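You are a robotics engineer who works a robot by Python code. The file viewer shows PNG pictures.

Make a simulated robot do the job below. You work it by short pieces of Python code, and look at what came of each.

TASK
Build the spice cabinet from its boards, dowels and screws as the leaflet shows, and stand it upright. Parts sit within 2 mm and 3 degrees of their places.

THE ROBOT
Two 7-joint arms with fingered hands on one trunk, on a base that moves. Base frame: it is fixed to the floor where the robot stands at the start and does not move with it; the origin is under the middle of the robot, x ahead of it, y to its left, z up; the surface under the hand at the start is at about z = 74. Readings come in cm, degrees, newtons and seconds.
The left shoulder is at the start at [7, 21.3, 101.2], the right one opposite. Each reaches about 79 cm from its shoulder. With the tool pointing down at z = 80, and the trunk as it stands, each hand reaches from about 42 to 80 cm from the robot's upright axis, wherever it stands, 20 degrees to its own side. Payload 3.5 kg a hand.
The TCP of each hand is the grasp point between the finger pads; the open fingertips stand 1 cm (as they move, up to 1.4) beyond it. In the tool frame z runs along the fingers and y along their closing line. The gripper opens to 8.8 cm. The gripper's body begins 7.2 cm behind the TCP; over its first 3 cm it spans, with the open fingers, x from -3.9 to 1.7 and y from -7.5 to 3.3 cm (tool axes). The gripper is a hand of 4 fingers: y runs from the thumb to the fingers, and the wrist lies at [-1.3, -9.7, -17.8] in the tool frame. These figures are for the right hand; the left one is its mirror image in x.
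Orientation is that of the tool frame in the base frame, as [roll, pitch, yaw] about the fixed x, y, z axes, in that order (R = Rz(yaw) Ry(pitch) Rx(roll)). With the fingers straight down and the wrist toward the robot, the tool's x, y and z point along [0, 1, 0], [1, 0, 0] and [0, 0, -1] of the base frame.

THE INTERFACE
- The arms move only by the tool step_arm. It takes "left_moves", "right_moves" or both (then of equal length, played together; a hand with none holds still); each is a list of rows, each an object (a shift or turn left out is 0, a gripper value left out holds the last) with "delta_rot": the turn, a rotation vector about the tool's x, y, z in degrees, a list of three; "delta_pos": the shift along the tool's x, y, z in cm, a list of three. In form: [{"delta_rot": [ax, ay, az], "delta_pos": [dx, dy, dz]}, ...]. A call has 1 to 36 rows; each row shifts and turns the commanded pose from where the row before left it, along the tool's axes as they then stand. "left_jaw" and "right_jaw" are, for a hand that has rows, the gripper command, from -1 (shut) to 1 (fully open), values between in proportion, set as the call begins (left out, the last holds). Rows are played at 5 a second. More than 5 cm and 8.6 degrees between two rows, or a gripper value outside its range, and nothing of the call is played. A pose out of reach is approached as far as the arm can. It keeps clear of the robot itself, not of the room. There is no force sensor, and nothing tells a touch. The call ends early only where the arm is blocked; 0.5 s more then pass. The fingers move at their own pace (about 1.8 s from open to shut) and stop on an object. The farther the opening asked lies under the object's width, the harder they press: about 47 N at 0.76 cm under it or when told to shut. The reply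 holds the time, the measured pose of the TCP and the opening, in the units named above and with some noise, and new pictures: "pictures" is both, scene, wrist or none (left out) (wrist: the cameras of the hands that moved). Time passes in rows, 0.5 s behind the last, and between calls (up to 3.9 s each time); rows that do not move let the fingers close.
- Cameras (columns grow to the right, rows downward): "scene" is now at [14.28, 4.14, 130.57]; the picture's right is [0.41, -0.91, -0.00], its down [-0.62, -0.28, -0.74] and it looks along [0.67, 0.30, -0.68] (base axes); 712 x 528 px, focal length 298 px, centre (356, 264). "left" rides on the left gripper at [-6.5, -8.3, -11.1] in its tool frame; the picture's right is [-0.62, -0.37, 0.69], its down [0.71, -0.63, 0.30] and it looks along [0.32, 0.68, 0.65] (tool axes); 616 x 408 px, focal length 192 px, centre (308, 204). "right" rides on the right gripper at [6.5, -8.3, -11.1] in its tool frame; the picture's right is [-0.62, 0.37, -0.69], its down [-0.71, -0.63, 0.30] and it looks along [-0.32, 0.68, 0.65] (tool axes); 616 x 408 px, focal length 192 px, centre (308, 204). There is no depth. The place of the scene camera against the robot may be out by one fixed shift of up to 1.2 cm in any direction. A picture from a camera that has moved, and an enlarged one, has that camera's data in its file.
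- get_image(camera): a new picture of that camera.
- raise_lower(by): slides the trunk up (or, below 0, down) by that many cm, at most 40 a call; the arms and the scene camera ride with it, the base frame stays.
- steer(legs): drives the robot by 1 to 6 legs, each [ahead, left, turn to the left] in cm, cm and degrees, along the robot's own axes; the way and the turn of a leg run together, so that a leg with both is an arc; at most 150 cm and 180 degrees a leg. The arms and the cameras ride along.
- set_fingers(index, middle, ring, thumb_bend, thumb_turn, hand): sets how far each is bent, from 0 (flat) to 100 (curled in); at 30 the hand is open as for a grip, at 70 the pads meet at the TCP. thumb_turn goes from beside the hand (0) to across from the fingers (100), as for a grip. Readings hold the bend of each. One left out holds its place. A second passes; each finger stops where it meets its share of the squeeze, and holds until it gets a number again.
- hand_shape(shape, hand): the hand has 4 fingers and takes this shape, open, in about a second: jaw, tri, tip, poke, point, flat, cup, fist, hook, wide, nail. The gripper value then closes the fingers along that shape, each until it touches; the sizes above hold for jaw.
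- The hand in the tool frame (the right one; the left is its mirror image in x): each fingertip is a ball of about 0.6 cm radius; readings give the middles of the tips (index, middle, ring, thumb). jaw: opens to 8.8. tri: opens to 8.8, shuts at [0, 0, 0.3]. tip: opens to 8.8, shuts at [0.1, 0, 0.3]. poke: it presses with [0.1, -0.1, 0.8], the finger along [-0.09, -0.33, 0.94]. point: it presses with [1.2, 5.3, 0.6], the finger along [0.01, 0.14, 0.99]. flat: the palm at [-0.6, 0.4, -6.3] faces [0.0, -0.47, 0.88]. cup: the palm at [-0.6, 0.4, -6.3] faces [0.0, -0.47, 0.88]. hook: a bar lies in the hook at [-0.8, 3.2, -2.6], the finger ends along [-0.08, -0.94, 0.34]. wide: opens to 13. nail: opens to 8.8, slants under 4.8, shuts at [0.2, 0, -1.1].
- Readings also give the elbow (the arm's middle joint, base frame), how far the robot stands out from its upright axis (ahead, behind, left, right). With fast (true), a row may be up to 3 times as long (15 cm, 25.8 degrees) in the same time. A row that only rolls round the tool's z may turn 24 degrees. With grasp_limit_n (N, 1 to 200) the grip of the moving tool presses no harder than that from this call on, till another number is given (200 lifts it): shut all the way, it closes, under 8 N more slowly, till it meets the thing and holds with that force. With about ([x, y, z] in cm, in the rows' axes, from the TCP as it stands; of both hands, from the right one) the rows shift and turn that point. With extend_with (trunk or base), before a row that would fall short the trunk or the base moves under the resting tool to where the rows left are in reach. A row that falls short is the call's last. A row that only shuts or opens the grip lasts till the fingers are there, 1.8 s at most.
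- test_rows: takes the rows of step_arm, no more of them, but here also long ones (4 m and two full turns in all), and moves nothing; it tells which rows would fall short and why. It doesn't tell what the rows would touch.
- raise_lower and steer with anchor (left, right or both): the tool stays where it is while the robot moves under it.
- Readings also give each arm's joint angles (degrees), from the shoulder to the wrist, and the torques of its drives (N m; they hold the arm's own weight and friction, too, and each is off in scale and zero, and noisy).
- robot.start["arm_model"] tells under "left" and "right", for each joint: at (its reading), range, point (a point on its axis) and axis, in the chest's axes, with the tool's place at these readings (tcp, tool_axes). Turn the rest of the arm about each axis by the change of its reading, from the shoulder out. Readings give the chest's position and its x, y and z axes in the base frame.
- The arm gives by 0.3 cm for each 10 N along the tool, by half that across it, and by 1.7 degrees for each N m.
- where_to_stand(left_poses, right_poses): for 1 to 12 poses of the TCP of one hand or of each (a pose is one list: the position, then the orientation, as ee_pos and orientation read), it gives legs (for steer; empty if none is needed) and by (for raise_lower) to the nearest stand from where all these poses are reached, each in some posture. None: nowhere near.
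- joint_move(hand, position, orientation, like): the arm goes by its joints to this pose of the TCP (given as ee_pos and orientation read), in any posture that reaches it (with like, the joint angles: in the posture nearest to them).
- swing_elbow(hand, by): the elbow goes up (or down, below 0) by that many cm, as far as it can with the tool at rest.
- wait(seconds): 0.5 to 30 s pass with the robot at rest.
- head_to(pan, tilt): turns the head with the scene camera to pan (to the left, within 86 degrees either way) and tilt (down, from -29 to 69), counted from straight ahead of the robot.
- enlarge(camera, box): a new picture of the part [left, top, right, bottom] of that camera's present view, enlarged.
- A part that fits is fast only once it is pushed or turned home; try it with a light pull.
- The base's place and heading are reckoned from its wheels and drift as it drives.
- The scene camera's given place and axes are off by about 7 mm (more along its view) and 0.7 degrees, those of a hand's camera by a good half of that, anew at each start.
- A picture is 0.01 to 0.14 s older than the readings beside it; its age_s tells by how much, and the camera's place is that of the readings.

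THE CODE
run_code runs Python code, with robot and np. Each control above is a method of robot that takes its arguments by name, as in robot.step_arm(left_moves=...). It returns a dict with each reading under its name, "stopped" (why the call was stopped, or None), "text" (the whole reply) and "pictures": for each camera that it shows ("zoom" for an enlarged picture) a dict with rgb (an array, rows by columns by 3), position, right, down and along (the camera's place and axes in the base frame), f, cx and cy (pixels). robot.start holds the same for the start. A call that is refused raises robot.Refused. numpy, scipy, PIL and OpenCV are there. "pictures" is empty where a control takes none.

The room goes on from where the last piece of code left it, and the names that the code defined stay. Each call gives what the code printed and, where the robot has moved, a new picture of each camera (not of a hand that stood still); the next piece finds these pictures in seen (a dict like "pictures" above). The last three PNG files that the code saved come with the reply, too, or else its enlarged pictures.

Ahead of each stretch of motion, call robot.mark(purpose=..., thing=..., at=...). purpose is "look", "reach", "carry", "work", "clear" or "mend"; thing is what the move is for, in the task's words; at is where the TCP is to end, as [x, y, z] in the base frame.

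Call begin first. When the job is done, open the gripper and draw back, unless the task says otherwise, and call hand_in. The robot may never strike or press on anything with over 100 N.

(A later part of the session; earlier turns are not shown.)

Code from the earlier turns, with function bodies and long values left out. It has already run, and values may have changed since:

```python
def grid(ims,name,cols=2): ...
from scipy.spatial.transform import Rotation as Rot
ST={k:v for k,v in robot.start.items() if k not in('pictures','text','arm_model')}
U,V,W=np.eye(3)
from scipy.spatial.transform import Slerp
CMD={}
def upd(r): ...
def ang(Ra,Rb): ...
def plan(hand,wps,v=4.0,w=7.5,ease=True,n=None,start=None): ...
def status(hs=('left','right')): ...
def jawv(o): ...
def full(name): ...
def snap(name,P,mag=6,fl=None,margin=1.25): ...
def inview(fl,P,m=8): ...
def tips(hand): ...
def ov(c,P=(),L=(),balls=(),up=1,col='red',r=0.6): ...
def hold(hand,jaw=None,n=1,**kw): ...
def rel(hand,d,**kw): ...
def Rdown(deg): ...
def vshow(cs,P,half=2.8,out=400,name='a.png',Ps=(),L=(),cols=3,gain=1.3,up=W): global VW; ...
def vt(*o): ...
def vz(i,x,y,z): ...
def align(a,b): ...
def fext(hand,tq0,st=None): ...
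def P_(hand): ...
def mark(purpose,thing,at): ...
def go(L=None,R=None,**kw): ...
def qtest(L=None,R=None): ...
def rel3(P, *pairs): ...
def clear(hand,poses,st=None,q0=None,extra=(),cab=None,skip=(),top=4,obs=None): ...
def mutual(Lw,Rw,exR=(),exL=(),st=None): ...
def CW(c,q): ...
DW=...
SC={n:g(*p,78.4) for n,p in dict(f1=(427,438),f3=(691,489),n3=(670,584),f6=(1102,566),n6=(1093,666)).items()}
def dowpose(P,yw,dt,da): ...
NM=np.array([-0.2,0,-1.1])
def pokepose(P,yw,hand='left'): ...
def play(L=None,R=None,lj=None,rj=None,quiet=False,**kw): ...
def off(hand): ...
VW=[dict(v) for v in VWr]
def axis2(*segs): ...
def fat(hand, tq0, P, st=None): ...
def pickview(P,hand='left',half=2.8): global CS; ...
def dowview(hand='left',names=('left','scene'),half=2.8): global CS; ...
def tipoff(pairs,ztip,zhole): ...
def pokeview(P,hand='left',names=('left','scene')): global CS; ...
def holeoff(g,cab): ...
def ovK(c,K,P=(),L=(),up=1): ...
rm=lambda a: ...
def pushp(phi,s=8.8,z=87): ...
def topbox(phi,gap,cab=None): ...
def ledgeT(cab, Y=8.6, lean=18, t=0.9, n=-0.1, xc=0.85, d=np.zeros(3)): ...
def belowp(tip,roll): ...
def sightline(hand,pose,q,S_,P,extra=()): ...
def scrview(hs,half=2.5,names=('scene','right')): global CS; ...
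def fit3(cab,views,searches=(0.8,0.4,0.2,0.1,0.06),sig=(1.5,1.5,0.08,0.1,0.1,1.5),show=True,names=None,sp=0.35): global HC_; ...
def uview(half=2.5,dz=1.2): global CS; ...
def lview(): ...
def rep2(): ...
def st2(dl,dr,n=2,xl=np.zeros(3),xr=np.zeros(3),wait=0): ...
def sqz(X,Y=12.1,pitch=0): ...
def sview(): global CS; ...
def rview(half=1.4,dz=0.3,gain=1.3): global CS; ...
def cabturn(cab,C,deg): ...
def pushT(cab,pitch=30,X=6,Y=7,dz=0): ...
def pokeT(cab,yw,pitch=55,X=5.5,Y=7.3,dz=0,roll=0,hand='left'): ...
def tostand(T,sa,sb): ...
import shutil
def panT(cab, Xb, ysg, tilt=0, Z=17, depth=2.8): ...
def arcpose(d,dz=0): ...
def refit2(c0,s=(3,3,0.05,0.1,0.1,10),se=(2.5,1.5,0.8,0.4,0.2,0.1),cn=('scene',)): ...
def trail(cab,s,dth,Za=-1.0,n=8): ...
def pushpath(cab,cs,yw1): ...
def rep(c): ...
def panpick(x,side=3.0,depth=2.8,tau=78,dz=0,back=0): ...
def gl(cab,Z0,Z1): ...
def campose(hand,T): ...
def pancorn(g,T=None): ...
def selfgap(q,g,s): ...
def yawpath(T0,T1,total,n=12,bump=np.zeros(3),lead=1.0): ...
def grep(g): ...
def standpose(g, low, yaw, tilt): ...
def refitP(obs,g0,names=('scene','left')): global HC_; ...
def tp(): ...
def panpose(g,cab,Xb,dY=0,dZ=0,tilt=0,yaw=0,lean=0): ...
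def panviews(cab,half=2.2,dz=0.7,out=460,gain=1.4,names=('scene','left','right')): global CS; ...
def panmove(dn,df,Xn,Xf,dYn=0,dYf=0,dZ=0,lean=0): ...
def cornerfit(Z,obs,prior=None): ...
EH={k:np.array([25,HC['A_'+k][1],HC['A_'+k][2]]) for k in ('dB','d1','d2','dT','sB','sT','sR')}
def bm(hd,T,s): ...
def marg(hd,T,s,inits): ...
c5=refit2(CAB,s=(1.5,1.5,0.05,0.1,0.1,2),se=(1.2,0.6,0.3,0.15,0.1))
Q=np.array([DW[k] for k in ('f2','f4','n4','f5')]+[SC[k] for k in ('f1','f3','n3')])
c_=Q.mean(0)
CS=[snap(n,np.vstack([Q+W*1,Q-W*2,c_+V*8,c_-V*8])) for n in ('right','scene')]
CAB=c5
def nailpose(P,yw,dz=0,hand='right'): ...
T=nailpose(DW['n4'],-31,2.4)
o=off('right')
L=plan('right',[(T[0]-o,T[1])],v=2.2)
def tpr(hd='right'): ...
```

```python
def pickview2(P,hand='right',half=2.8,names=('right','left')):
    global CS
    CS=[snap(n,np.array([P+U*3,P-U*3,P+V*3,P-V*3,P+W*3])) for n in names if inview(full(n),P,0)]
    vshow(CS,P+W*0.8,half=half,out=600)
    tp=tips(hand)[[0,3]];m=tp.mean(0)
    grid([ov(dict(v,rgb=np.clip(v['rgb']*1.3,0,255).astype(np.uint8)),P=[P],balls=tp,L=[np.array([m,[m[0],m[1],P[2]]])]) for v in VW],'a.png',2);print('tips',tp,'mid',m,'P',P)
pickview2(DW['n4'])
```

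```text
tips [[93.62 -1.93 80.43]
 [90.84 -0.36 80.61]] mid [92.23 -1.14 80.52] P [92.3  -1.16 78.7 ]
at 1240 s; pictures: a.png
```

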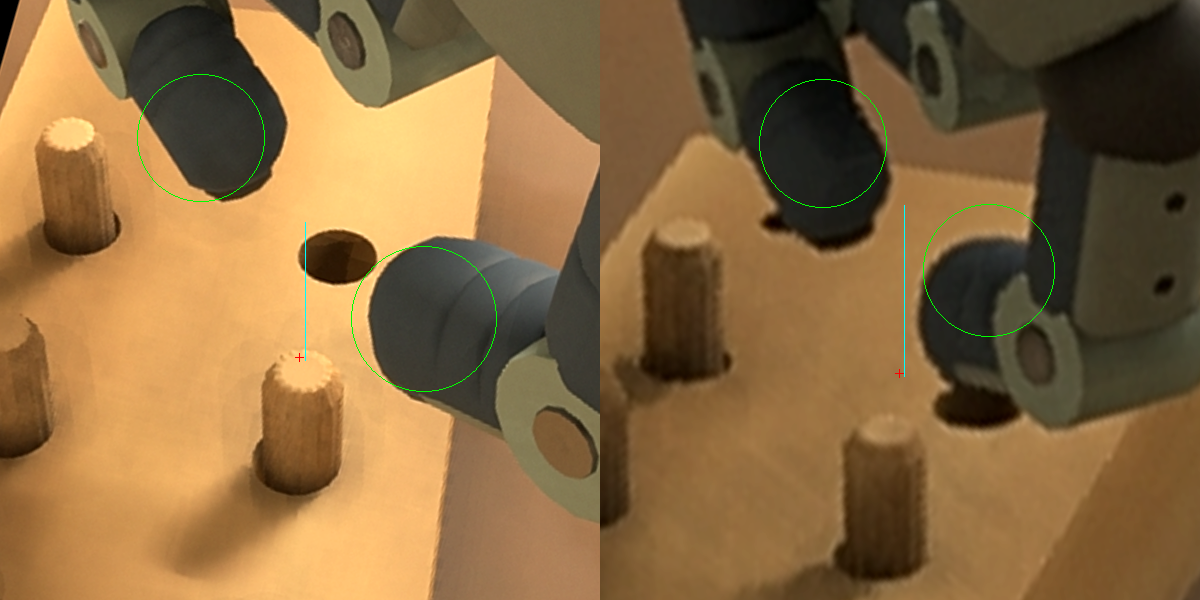

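```python
m=tips('right')[[0,3]].mean(0);ds=tipoff([((332,226),(303,370)),((906,243),(888,430))],m[2],78.7);d3=rel3(DW['n4'],((332,226),(303,370)),((906,243),(888,430)));print(P_('right')[1].T@ds[0],P_('right')[1].T@ds[1])
```

```text
right [92.   -1.2  80.52] [92.2  -1.02 78.7 ] [ 0.2   0.17 -1.82]
left [91.84 -0.54 80.52] [91.84 -0.22 78.7 ] [-0.01  0.33 -1.82]
rel [ 0.28 -0.05 -2.13] res [ 0.04 -0.02 -0.04  0.02]
[0.26 0.09 1.82] [ 0.28 -0.17  1.82]
at 1240 s; pictures: none, as the robot has not moved
```

```python
p,R=CMD['right'];d=R[:,0]*0.17;go(R=plan('right',[p+d-W*0.5,p+d-W*2.35],v=1.0),quiet=True);pickview2(DW['n4'])
```

```text
tips [[93.79 -1.78 78.12]
 [91.01 -0.21 78.3 ]] mid [92.4  -0.99 78.21] P [92.3  -1.16 78.7 ]
at 1242 s; pictures: scene, right, a.png
```

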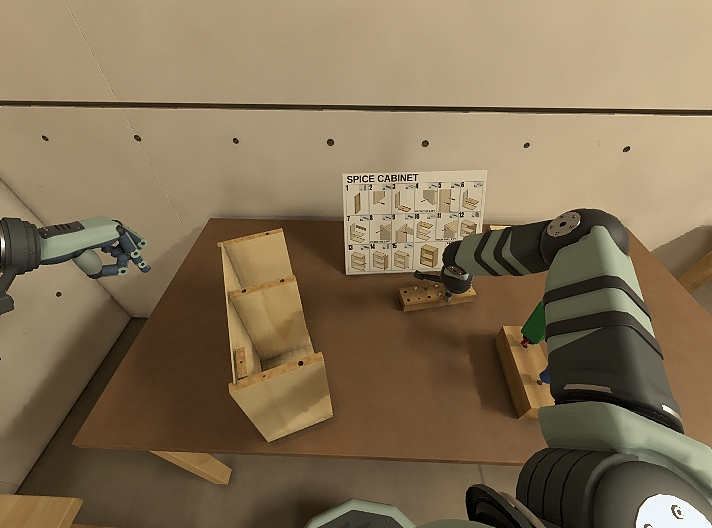

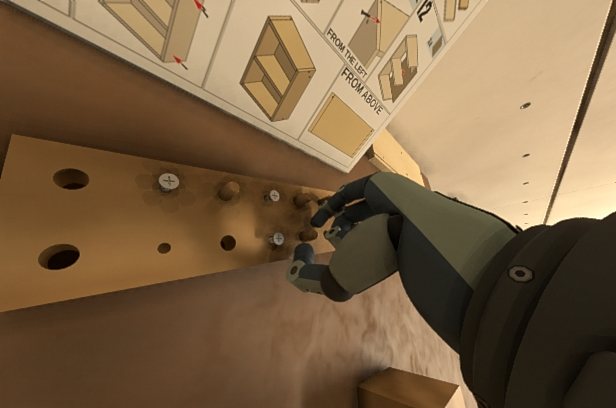

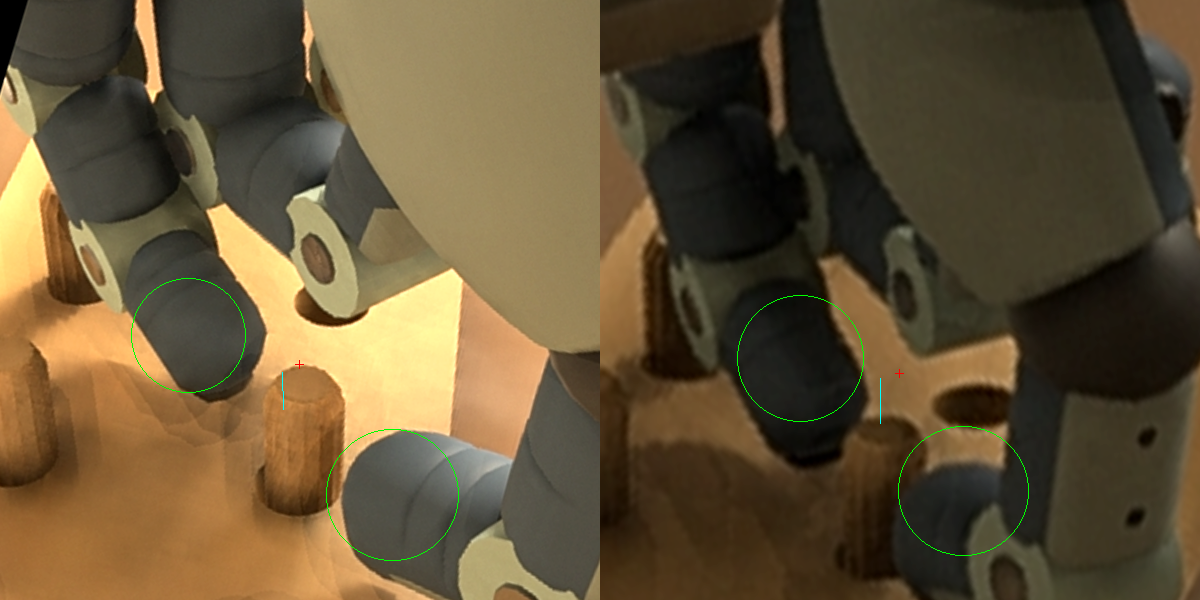

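```python
def pinchlift(hand='right'):
    hold(hand,-1,n=6,grasp_limit_n=5,quiet=True);tpr(hand)
    p,R=CMD[hand];play(**{('R' if hand=='right' else 'L'):[(p+W*0.8*i,R) for i in range(1,6)]},quiet=True);tpr(hand)
    dowview(hand,names=('right','left','scene'),half=2.6)
pinchlift()
```

```text
1243.5 0.36 [[0.3, 0.71, -1.02], [-0.74, -0.34, -4.69], [-2.09, -0.51, -5.21], [0.19, -1.05, -1.18]] [75.0, 99.0, 100.0, 50.0, 100.0]
1244.9 0.31 [[0.32, 0.66, -0.96], [-0.8, -0.2, -4.75], [-2.11, -0.45, -5.41], [0.19, -1.05, -1.18]] [75.0, 100.0, 100.0, 50.0, 100.0]
at 1245 s; pictures: scene, right, a.png
```

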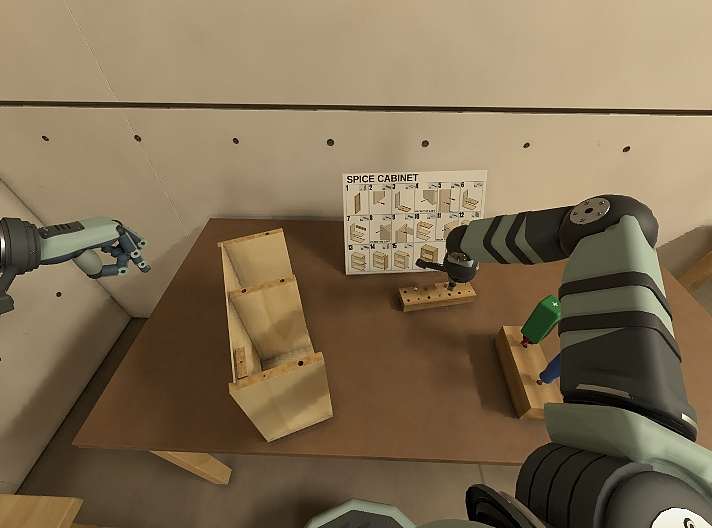

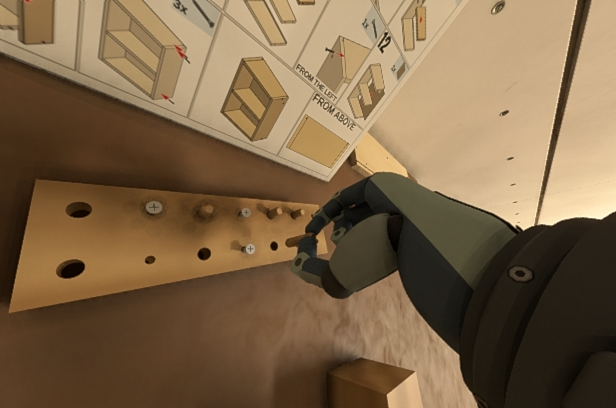

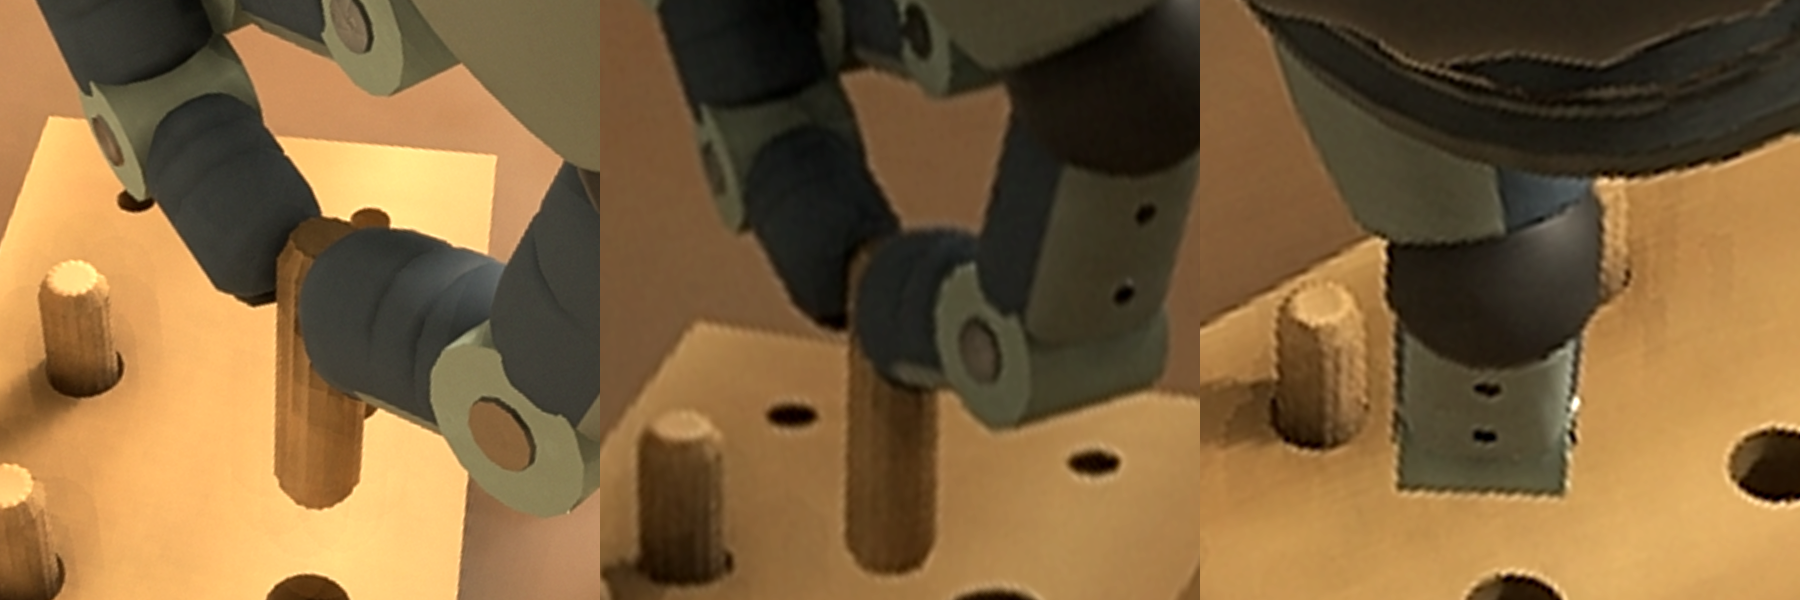

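```python
dt=np.array([0.25,-0.15,1.35]);da=np.array([0,0,1.])
def holeP(k): return CW(CAB,EH[k])
def carry(k,yw,h=1.2,mid=None):
    T=dowpose(holeP(k)+W*h,yw,dt,da);p,R=CMD['right'];sl=Slerp([0,1],Rot.from_matrix([R,T[1]]));o=off('right')*[1,1,0.7]
    wp=[(p+np.array([-2,1,10]),sl(0.12).as_matrix()),(p*0.55+T[0]*0.45+W*14.5-U*1.5,sl(0.55).as_matrix()),(T[0]-o+W*3.5,T[1]),(T[0]-o,T[1])]
    Rr=plan('right',wp,v=4,w=7.5);clear('right',Rr[2:-3],extra=[([0,0,1.5],0.5,'dowel')],skip=('rack',));mutual([CMD['left']],Rr);print(len(Rr));mark('carry','dowel',T[0]);return Rr
Rr=carry('dB',42);print(qtest(R=Rr))
```

```text
right ikerr 0.0 [(4.5, 'bot', 'dowel', 12), (6.9, 'leaf', 'hand', 0), (10.6, 'back', 'dowel', 13), (11.9, 'drv', 'palm', 0)] q [123, 0, 46, 50, 45, -27, -37]
mutual (11.6, 'hand', 'cam', 17)
19
(True, 'every row is in reach ')
at 1245 s; pictures: scene
```

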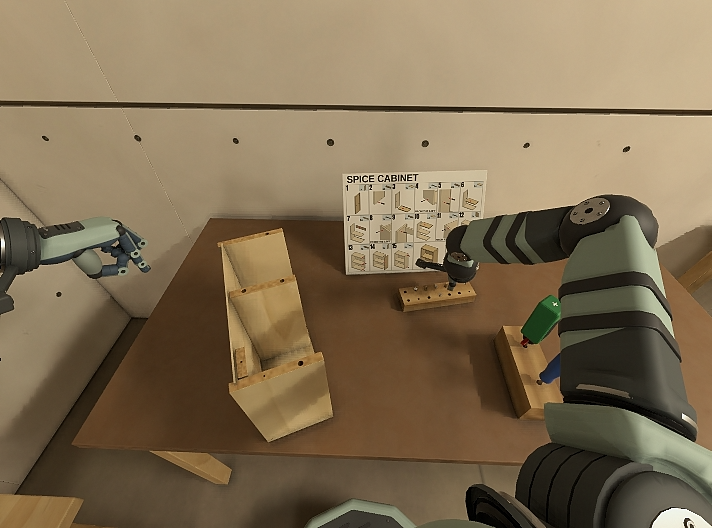

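```python
def holeview(k,half=2.4,dz=1.3,names=('right','left','scene'),out=520):
    global CS
    P=holeP(k)+W*dz;CS=[snap(n,np.array([P+a*half for a in (U,-U,V,-V,W,-W)]),margin=1.1) for n in names if inview(full(n),P,0)];vshow(CS,P,half=half,out=out,gain=1.45)
play(R=Rr,quiet=True);status(('right',));tpr();holeview('dB',half=2.8,dz=1.8)
```

```text
right at [ 89.07  44.84 102.93] dev [ 0.48 -0.51 -0.87] rot [ 0.   0.1 -0.5] open 0.3 q [120, 1, 43, 54, 36, -24, -36]
1249.8 0.3 [[0.32, 0.66, -0.96], [-0.8, -0.2, -4.75], [-2.11, -0.45, -5.41], [0.19, -1.05, -1.18]] [75.0, 100.0, 100.0, 50.0, 100.0]
at 1250 s; pictures: scene, right, a.png
```

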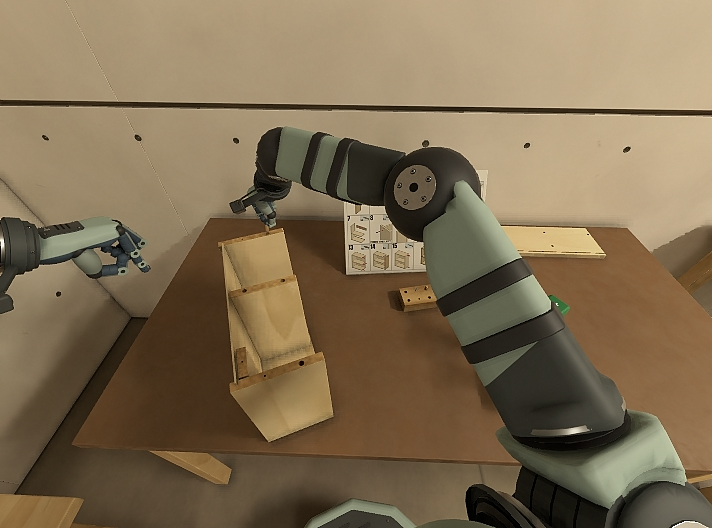

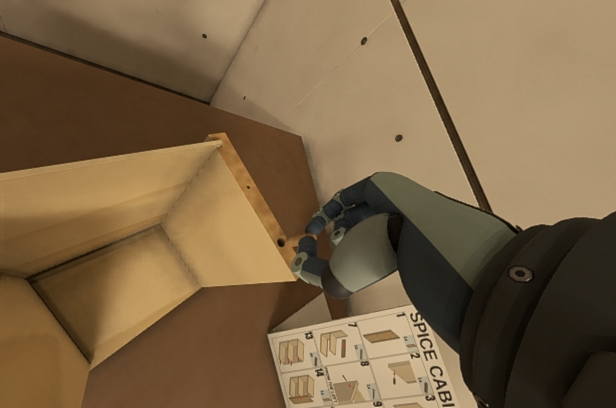

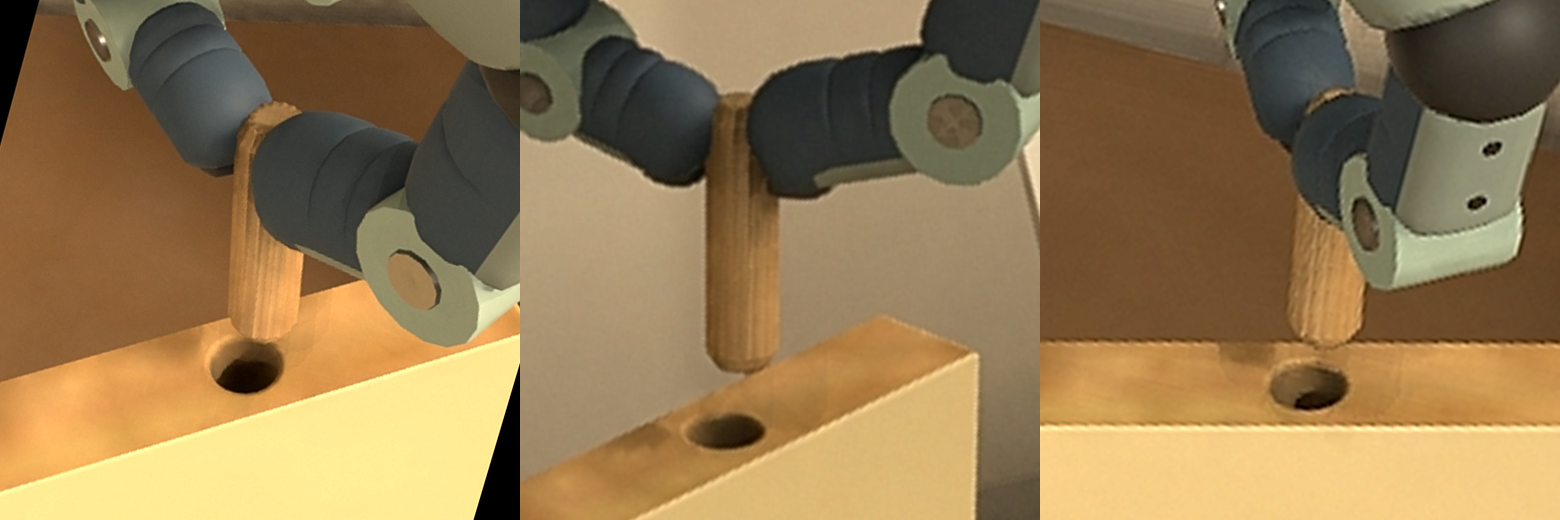

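```python
def dowfix(k,tipsx,holes,tops):
    d=rel3(holeP(k),*zip(tipsx,holes));a=axis2(*zip(tops,tipsx));return d,a
d,a=dowfix('dB',[(262,318),(742,360),(1324,329)],[(247,364),(725,431),(1309,386)],[(272,118),(742,105),(1332,110)])
def dowin(d,a,depth=0.55):
    p,R=CMD['right'];tipc=p+R@dt;Q=align(a,W)
    T1=(tipc+d*[1,1,0]+W*(d[2]+0.35)-Q@R@dt,Q@R);return T1
T1=dowin(d,a);print(ang(T1[1],CMD['right'][1]));play(R=plan('right',[T1],n=2),quiet=True);holeview('dB',half=1.6,dz=0.6)
```

```text
rel [ 0.02  0.19 -0.84] res [-0.01 -0.    0.01  0.01  0.   -0.01]
axis [ 0.03 -0.02  1.  ]
2.09953877632629
at 1251 s; pictures: scene, right, a.png
```

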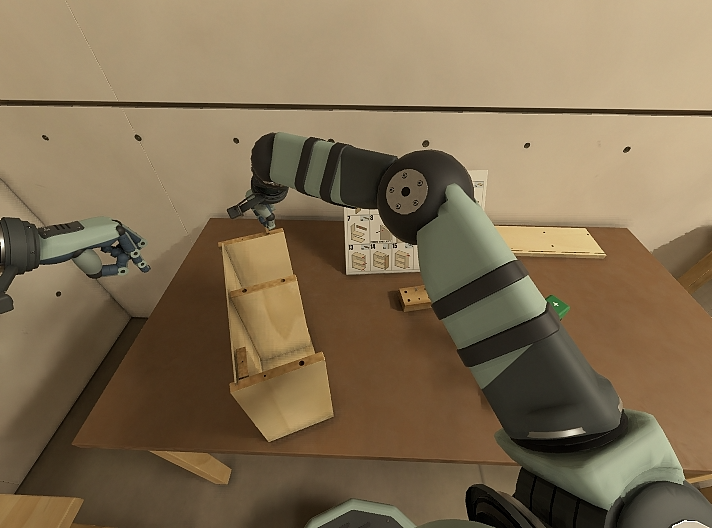

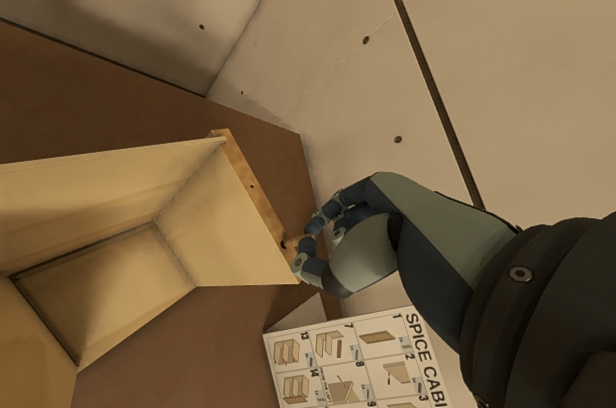

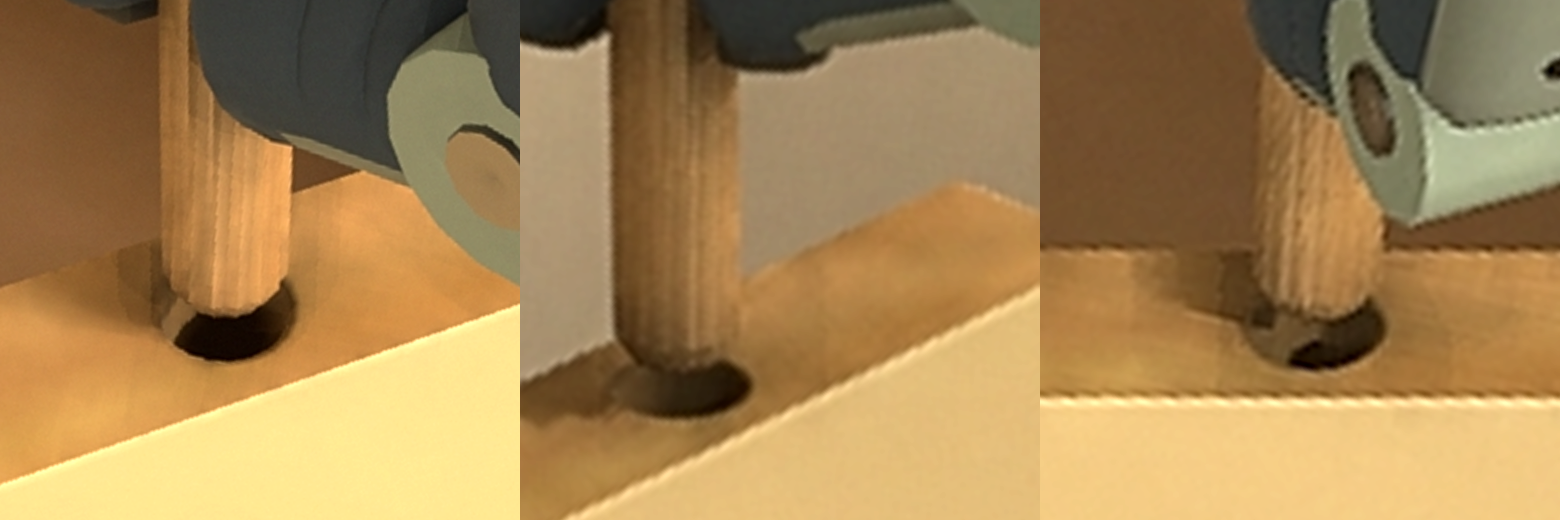

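```python
tq=np.array(ST['right_joint torques']);play(R=plan('right',[CMD['right'][0]-W*0.95],n=2,ease=False),quiet=True);print(fext('right',tq).round(1));tpr();holeview('dB',half=2.0,dz=1.0)
```

```text
[-0.7  0.1  3.9]
1251.2 0.23 [[0.36, 0.51, -0.98], [-0.8, -0.2, -4.75], [-2.11, -0.45, -5.41], [0.19, -1.05, -1.18]] [75.0, 100.0, 100.0, 50.0, 100.0]
at 1251 s; pictures: scene, right, a.png
```

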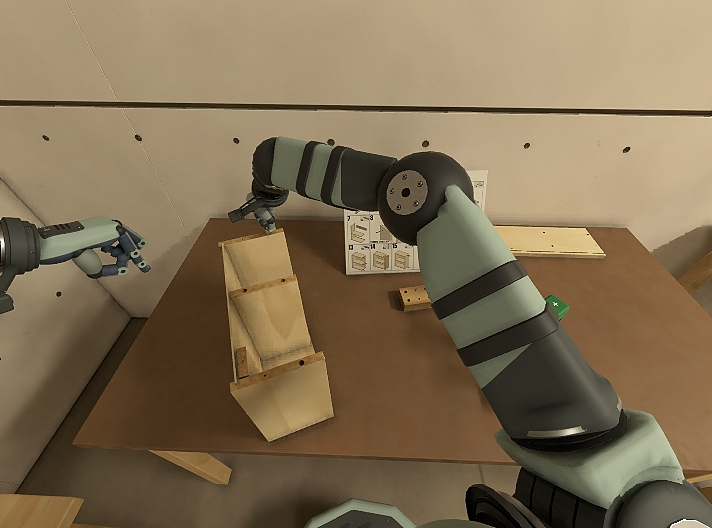

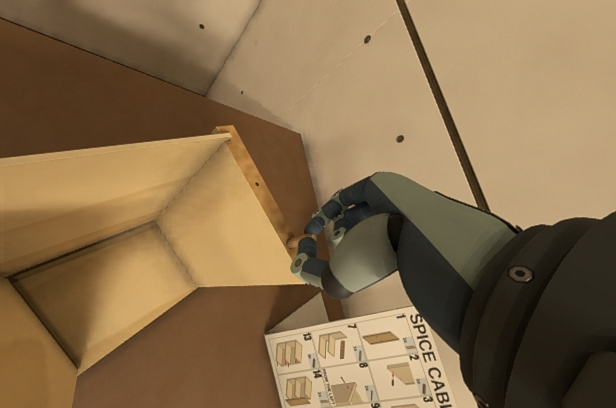

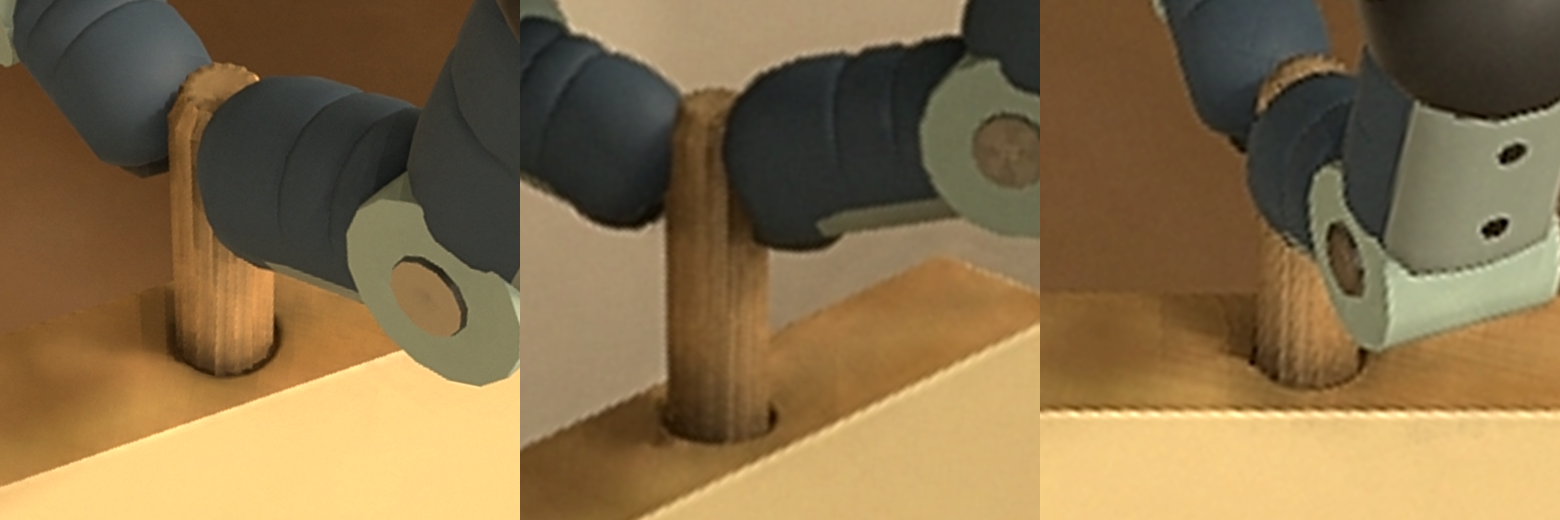

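```python
play(R=plan('right',[CMD['right'][0]-W*0.4],n=1),quiet=True);print(fext('right',tq).round(1));tpr();holeview('dB',half=2.0,dz=1.0)
```

```text
[-1.5 -1.   6.3]
1251.9 0.28 [[0.36, 0.51, -0.98], [-0.8, -0.2, -4.75], [-2.11, -0.45, -5.41], [0.21, -1.12, -1.21]] [75.0, 100.0, 100.0, 50.0, 100.0]
at 1252 s; pictures: scene, right, a.png
```

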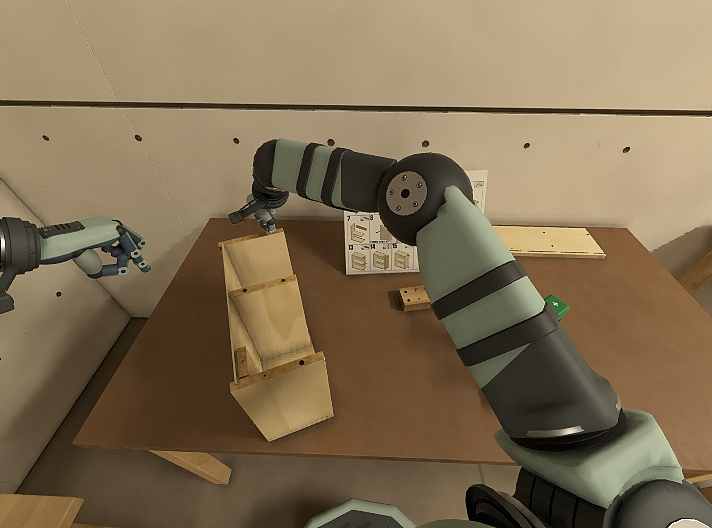

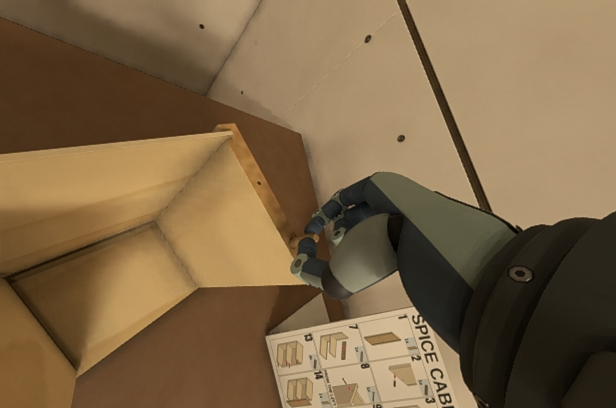

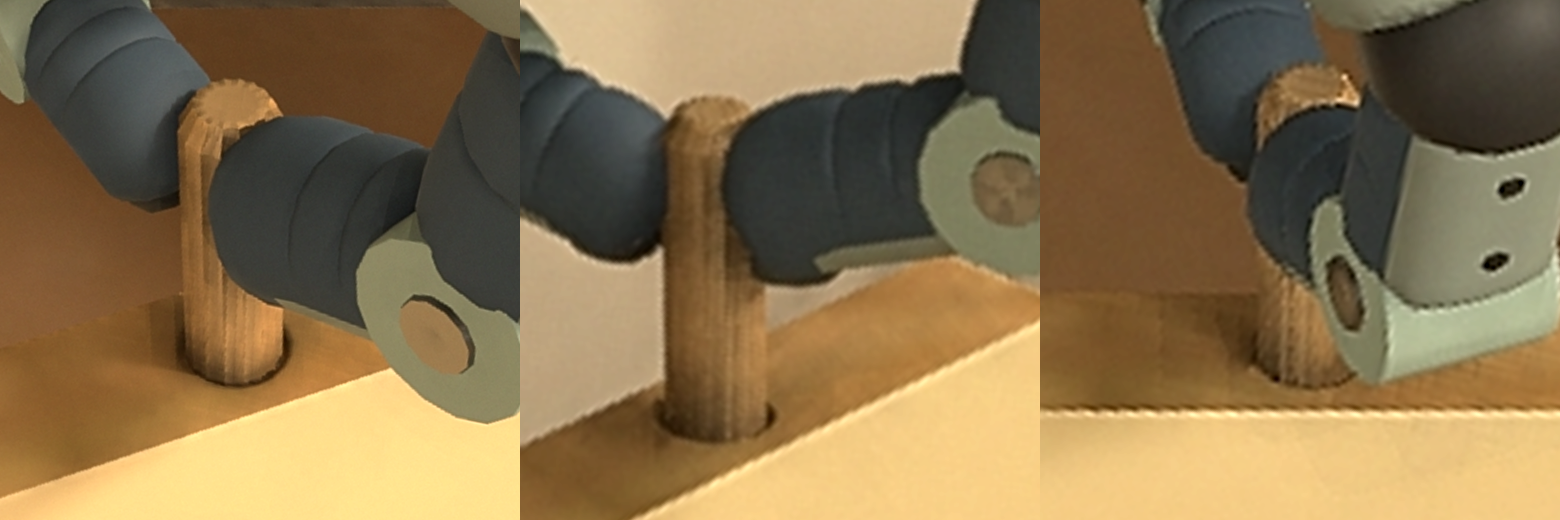

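```python
def release_and_swap(k,nxt,ywN,ywL,top=2.58):
    hold('right',jawv(2.2),n=2,quiet=True)
    p,R=CMD['right'];wp=[(p+W*4.0,R)]
    if nxt:
        T=nailpose(DW[nxt]+PB,ywN,2.4);sl=Slerp([0,1],Rot.from_matrix([R,T[1]]));Tc=T[0]-OFFP
        wp+=[(p*0.55+Tc*0.45+W*15-U*1.5,sl(0.45).as_matrix()),(Tc+np.array([-1.5,1,11]),sl(0.9).as_matrix()),(Tc+W*2,T[1]),(Tc,T[1])]
    Rr=plan('right',wp,v=4,w=7.5)
    TL=pokepose(holeP(k)+W*(top+0.9),ywL);TLc=(TL[0]-off('left'),TL[1]);L=plan('left',[(TLc[0]+W*2.5,TLc[1]),TLc],v=3,w=7)
    L=[CMD['left']]*max(0,min(8,len(Rr)-len(L)))+L;mutual(L,Rr);clear('right',Rr[3:-4],skip=('rack',));return L,Rr
PB=np.array([0.08,0.12,0]);OFFP=np.array([0,-0.58,-0.86])
mark('work','dowel in the bottom board',holeP('dB')+W*1.6)
L,Rr=release_and_swap('dB','f4',-15,-15);print(len(L),len(Rr),qtest(L,Rr))
```

```text
mutual (11.0, 'hand', 'cam', 1)
right ikerr 0.0 [(3.3, 'leaf', 'hand', 11), (5.6, 'bot', 'tcp', 0), (13.0, 'shelf', 'hand', 0), (13.7, 'drv', 'palm2', 11)] q [129, 58, 33, 91, 50, 14, -28]
19 19 (True, 'every row is in reach ')
at 1254 s; pictures: scene, right
```

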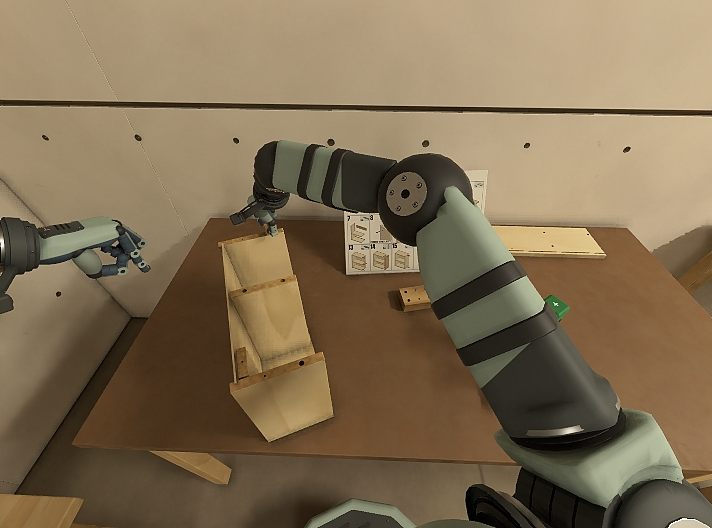

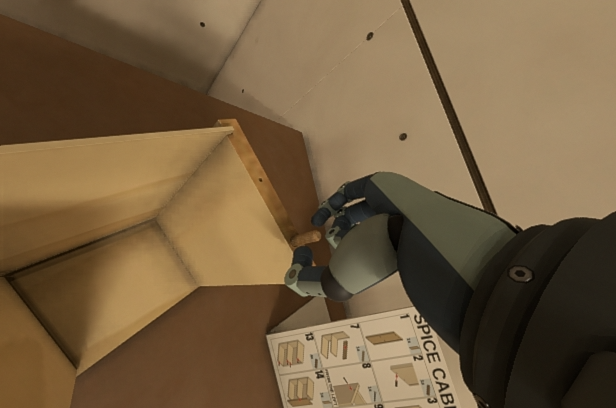

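```python
play(L=L,R=Rr,rj=jawv(1.9),quiet=True);status();pokeview(holeP('dB')+W*2.58)
```

```text
left at [ 88.53  45.18 104.63] dev [ 0.73 -0.34 -0.85] rot [0.5 0.2 0.3] open 0.0 q [108, 12, 71, 62, 28, -10, -64]
right at [95.39 -0.66 79.36] dev [ 0.16 -0.64 -0.85] rot [-0.2  0.1 -0.3] open 1.88 q [109, 49, 26, 80, 32, 16, -17]
tip [[ 88.46  45.09 104.39]]
at 1259 s; pictures: scene, right, left, a.png
```

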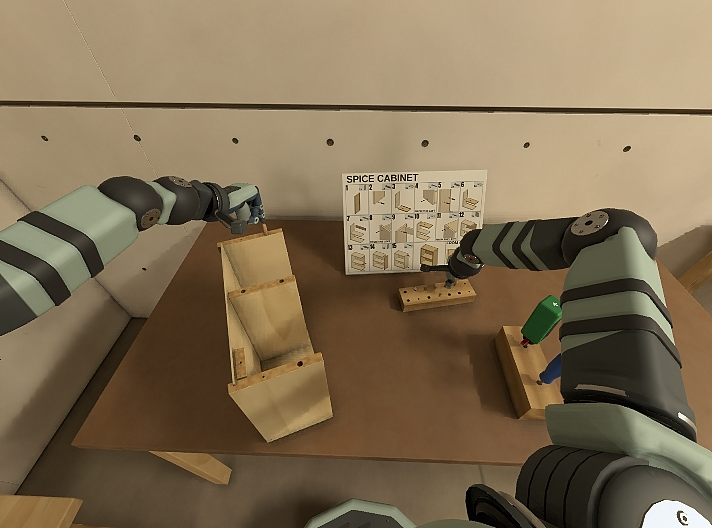

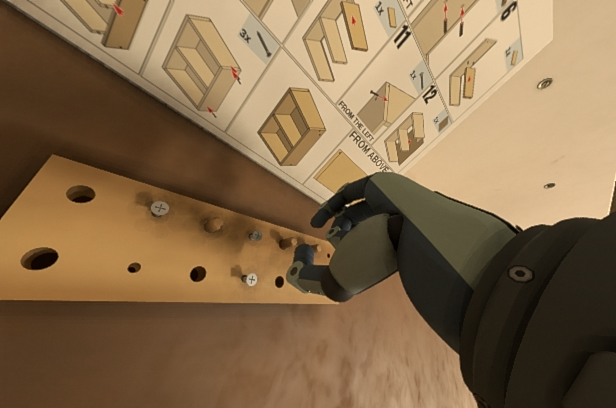

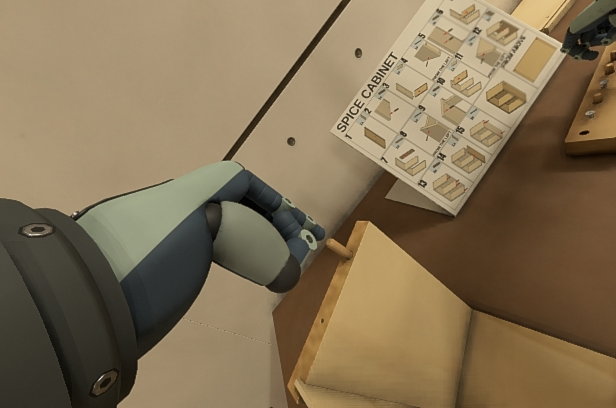

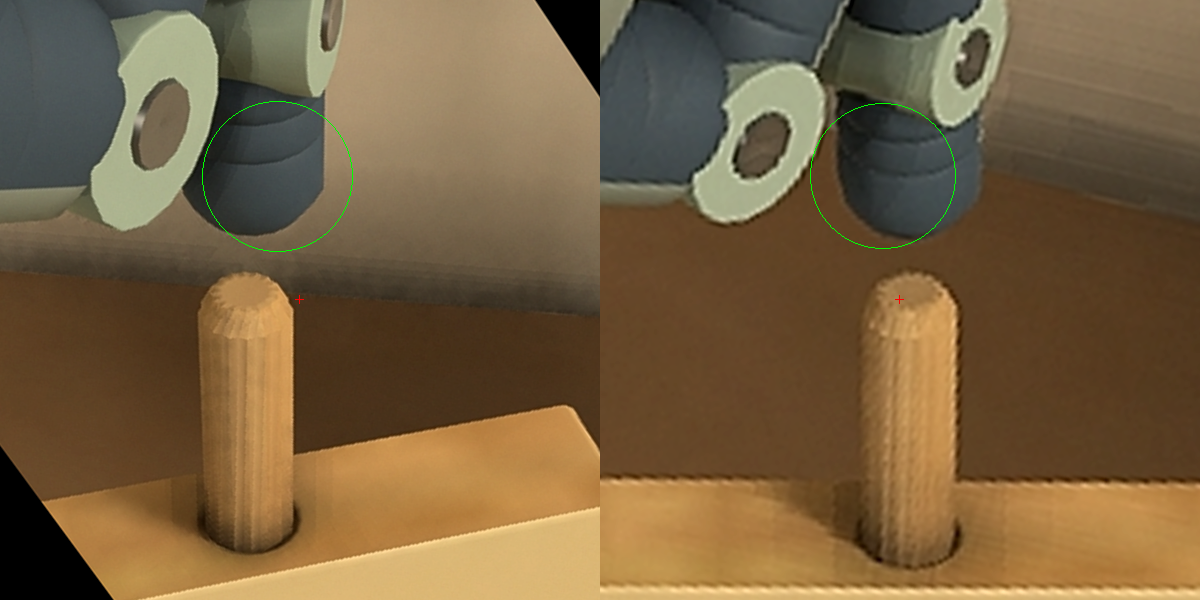

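```python
d=rel3(holeP('dB'),((254,165),(246,293)),((910,168),(911,293)));print(holeP('dB'))
def pokedown(steps,tq,step=0.7,Fmax=45,hand='left',keep=None):
    for i in range(steps):
        corr_=np.zeros(3) if keep is None else (keep-tips(hand)[0])*[1,1,0]*0.7
        rel(hand,-W*step+corr_,n=1,quiet=True);F=fat(hand,tq,tips(hand)[0])[0];print('  cmd z %.2f tip'%CMD[hand][0][2],tips(hand)[0].round(2),'F',F.round(1),ST[hand+'_fingertips'][0])
        if F[2]>Fmax: break
rel('left',d*[1,1,0]*0.6-W*0.4,n=1,quiet=True);tqP=np.array(ST['left_joint torques']);keep=tips('left')[0].copy()
pokedown(4,tqP,keep=keep);pokeview(holeP('dB')+W*1.6)
```

```text
rel [ 0.26  0.12 -1.6 ] res [-0.   -0.06 -0.01  0.06]
[ 88.37  44.89 100.67]
  cmd z 104.38 tip [ 88.47  45.26 103.53] F [-1.7  1.3  3. ] [-0.09, -0.11, 0.22]
  cmd z 103.68 tip [ 88.36  45.07 103.34] F [-2.   1.3  9.9] [-0.23, -0.02, 0.27]
  cmd z 102.98 tip [ 88.5   45.2  103.12] F [-5.6  1.4 15.7] [-0.15, 0.05, 0.22]
  cmd z 102.28 tip [ 88.4   45.15 102.85] F [-6.6  2.3 22.1] [-0.21, 0.12, 0.32]
tip [[ 88.4   45.15 102.85]]
at 1262 s; pictures: scene, left, a.png
```

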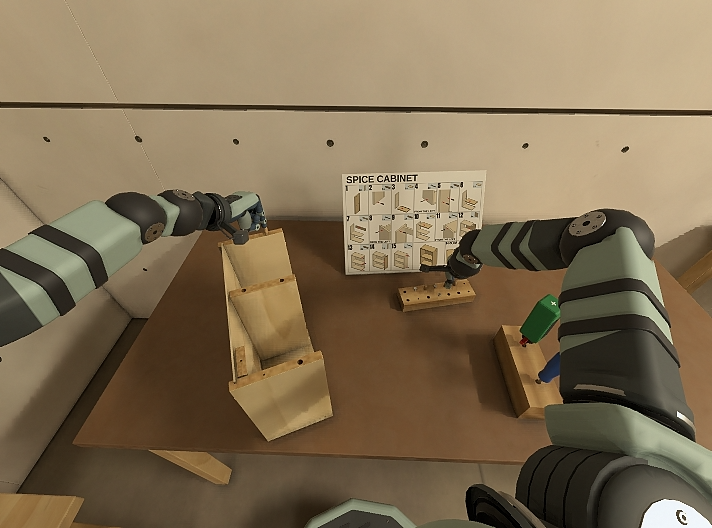

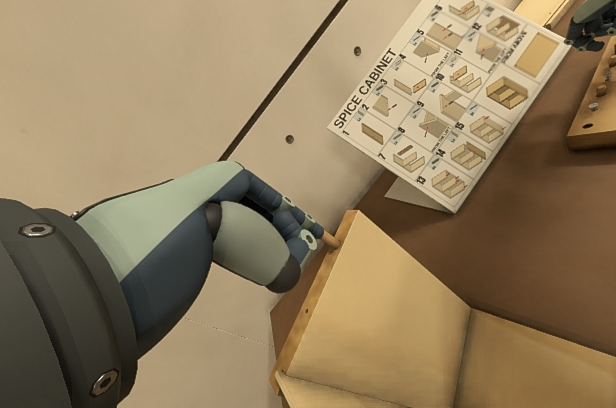

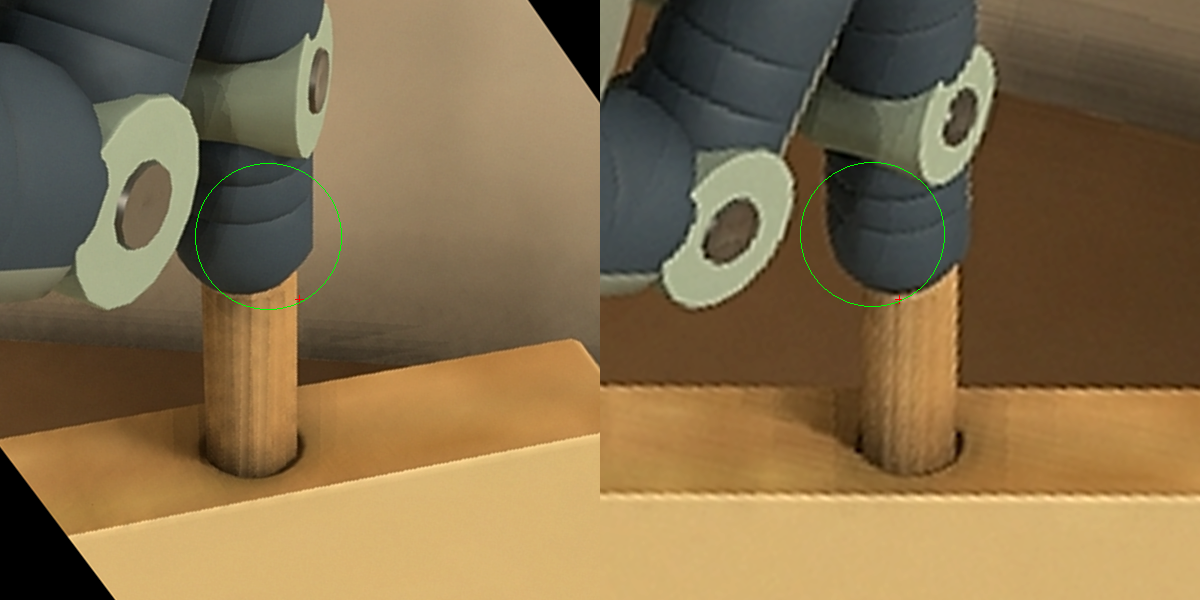

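```python
def pokedown(steps,tq,step=0.7,Fmax=45,hand='left',kl=0.03):
    F=fat(hand,tq,tips(hand)[0])[0]
    for i in range(steps):
        rel(hand,-W*step+F*[1,1,0]*kl,n=1,quiet=True);F=fat(hand,tq,tips(hand)[0])[0];print('  cmd z %.2f tip'%CMD[hand][0][2],tips(hand)[0].round(2),'F',F.round(1),ST[hand+'_fingertips'][0])
        if F[2]>Fmax: break
pokedown(3,tqP,step=0.75,Fmax=38);pokeview(holeP('dB')+W*1.2)
```

```text
cmd z 101.53 tip [ 88.45  45.2  102.66] F [-6.6  1.9 29. ] [-0.1, 0.33, 0.31]
  cmd z 100.78 tip [ 88.5   45.12 102.42] F [-5.7  1.4 34.7] [-0.1, 0.38, 0.31]
  cmd z 100.03 tip [ 88.39  45.25 102.12] F [-4.4  1.2 38.6] [-0.07, 0.53, 0.36]
tip [[ 88.39  45.25 102.12]]
at 1264 s; pictures: scene, left, a.png
```

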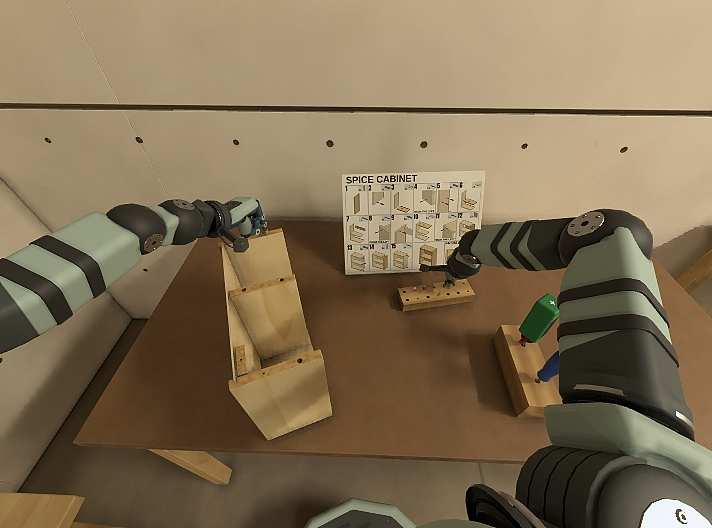

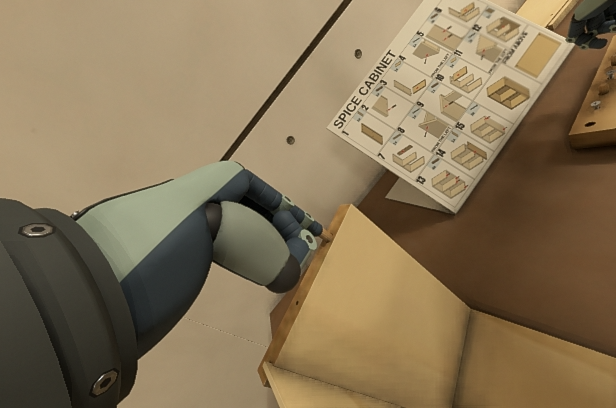

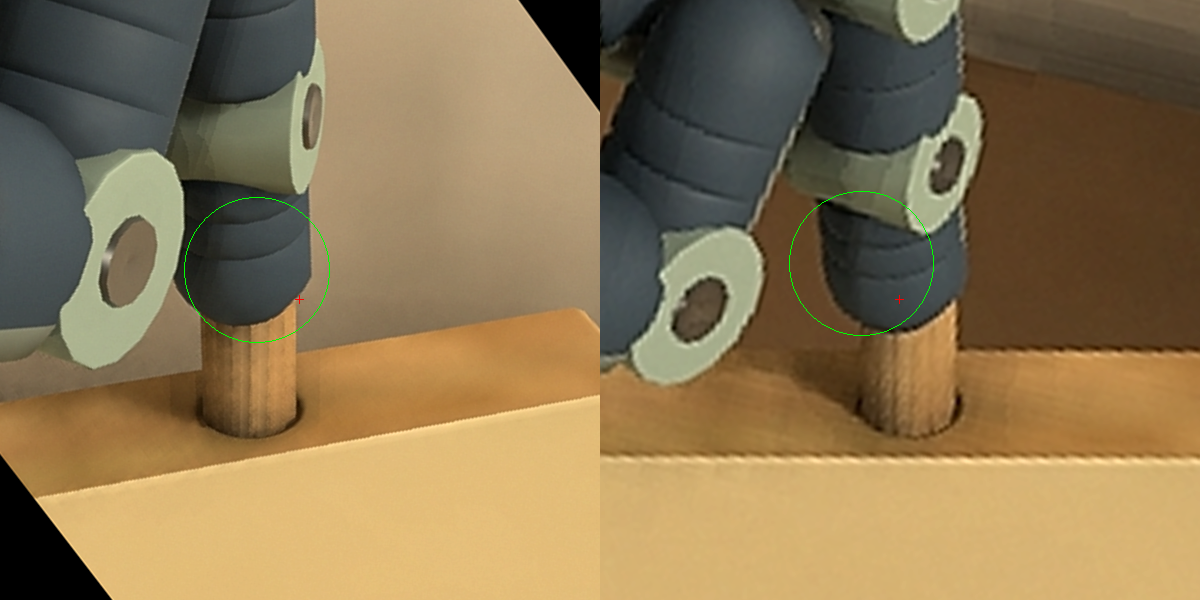

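```python
pokedown(2,tqP,step=0.65,Fmax=47);pokeview(holeP('dB')+W*1.2)
```

```text
cmd z 99.38 tip [ 88.28  45.13 101.82] F [-6.4  1.7 44.6] [-0.13, 0.57, 0.46]
  cmd z 98.73 tip [ 88.29  45.05 101.69] F [ 1.  -3.3 47.7] [-0.06, 0.39, 0.27]
tip [[ 88.29  45.05 101.69]]
at 1265 s; pictures: scene, left, a.png
```

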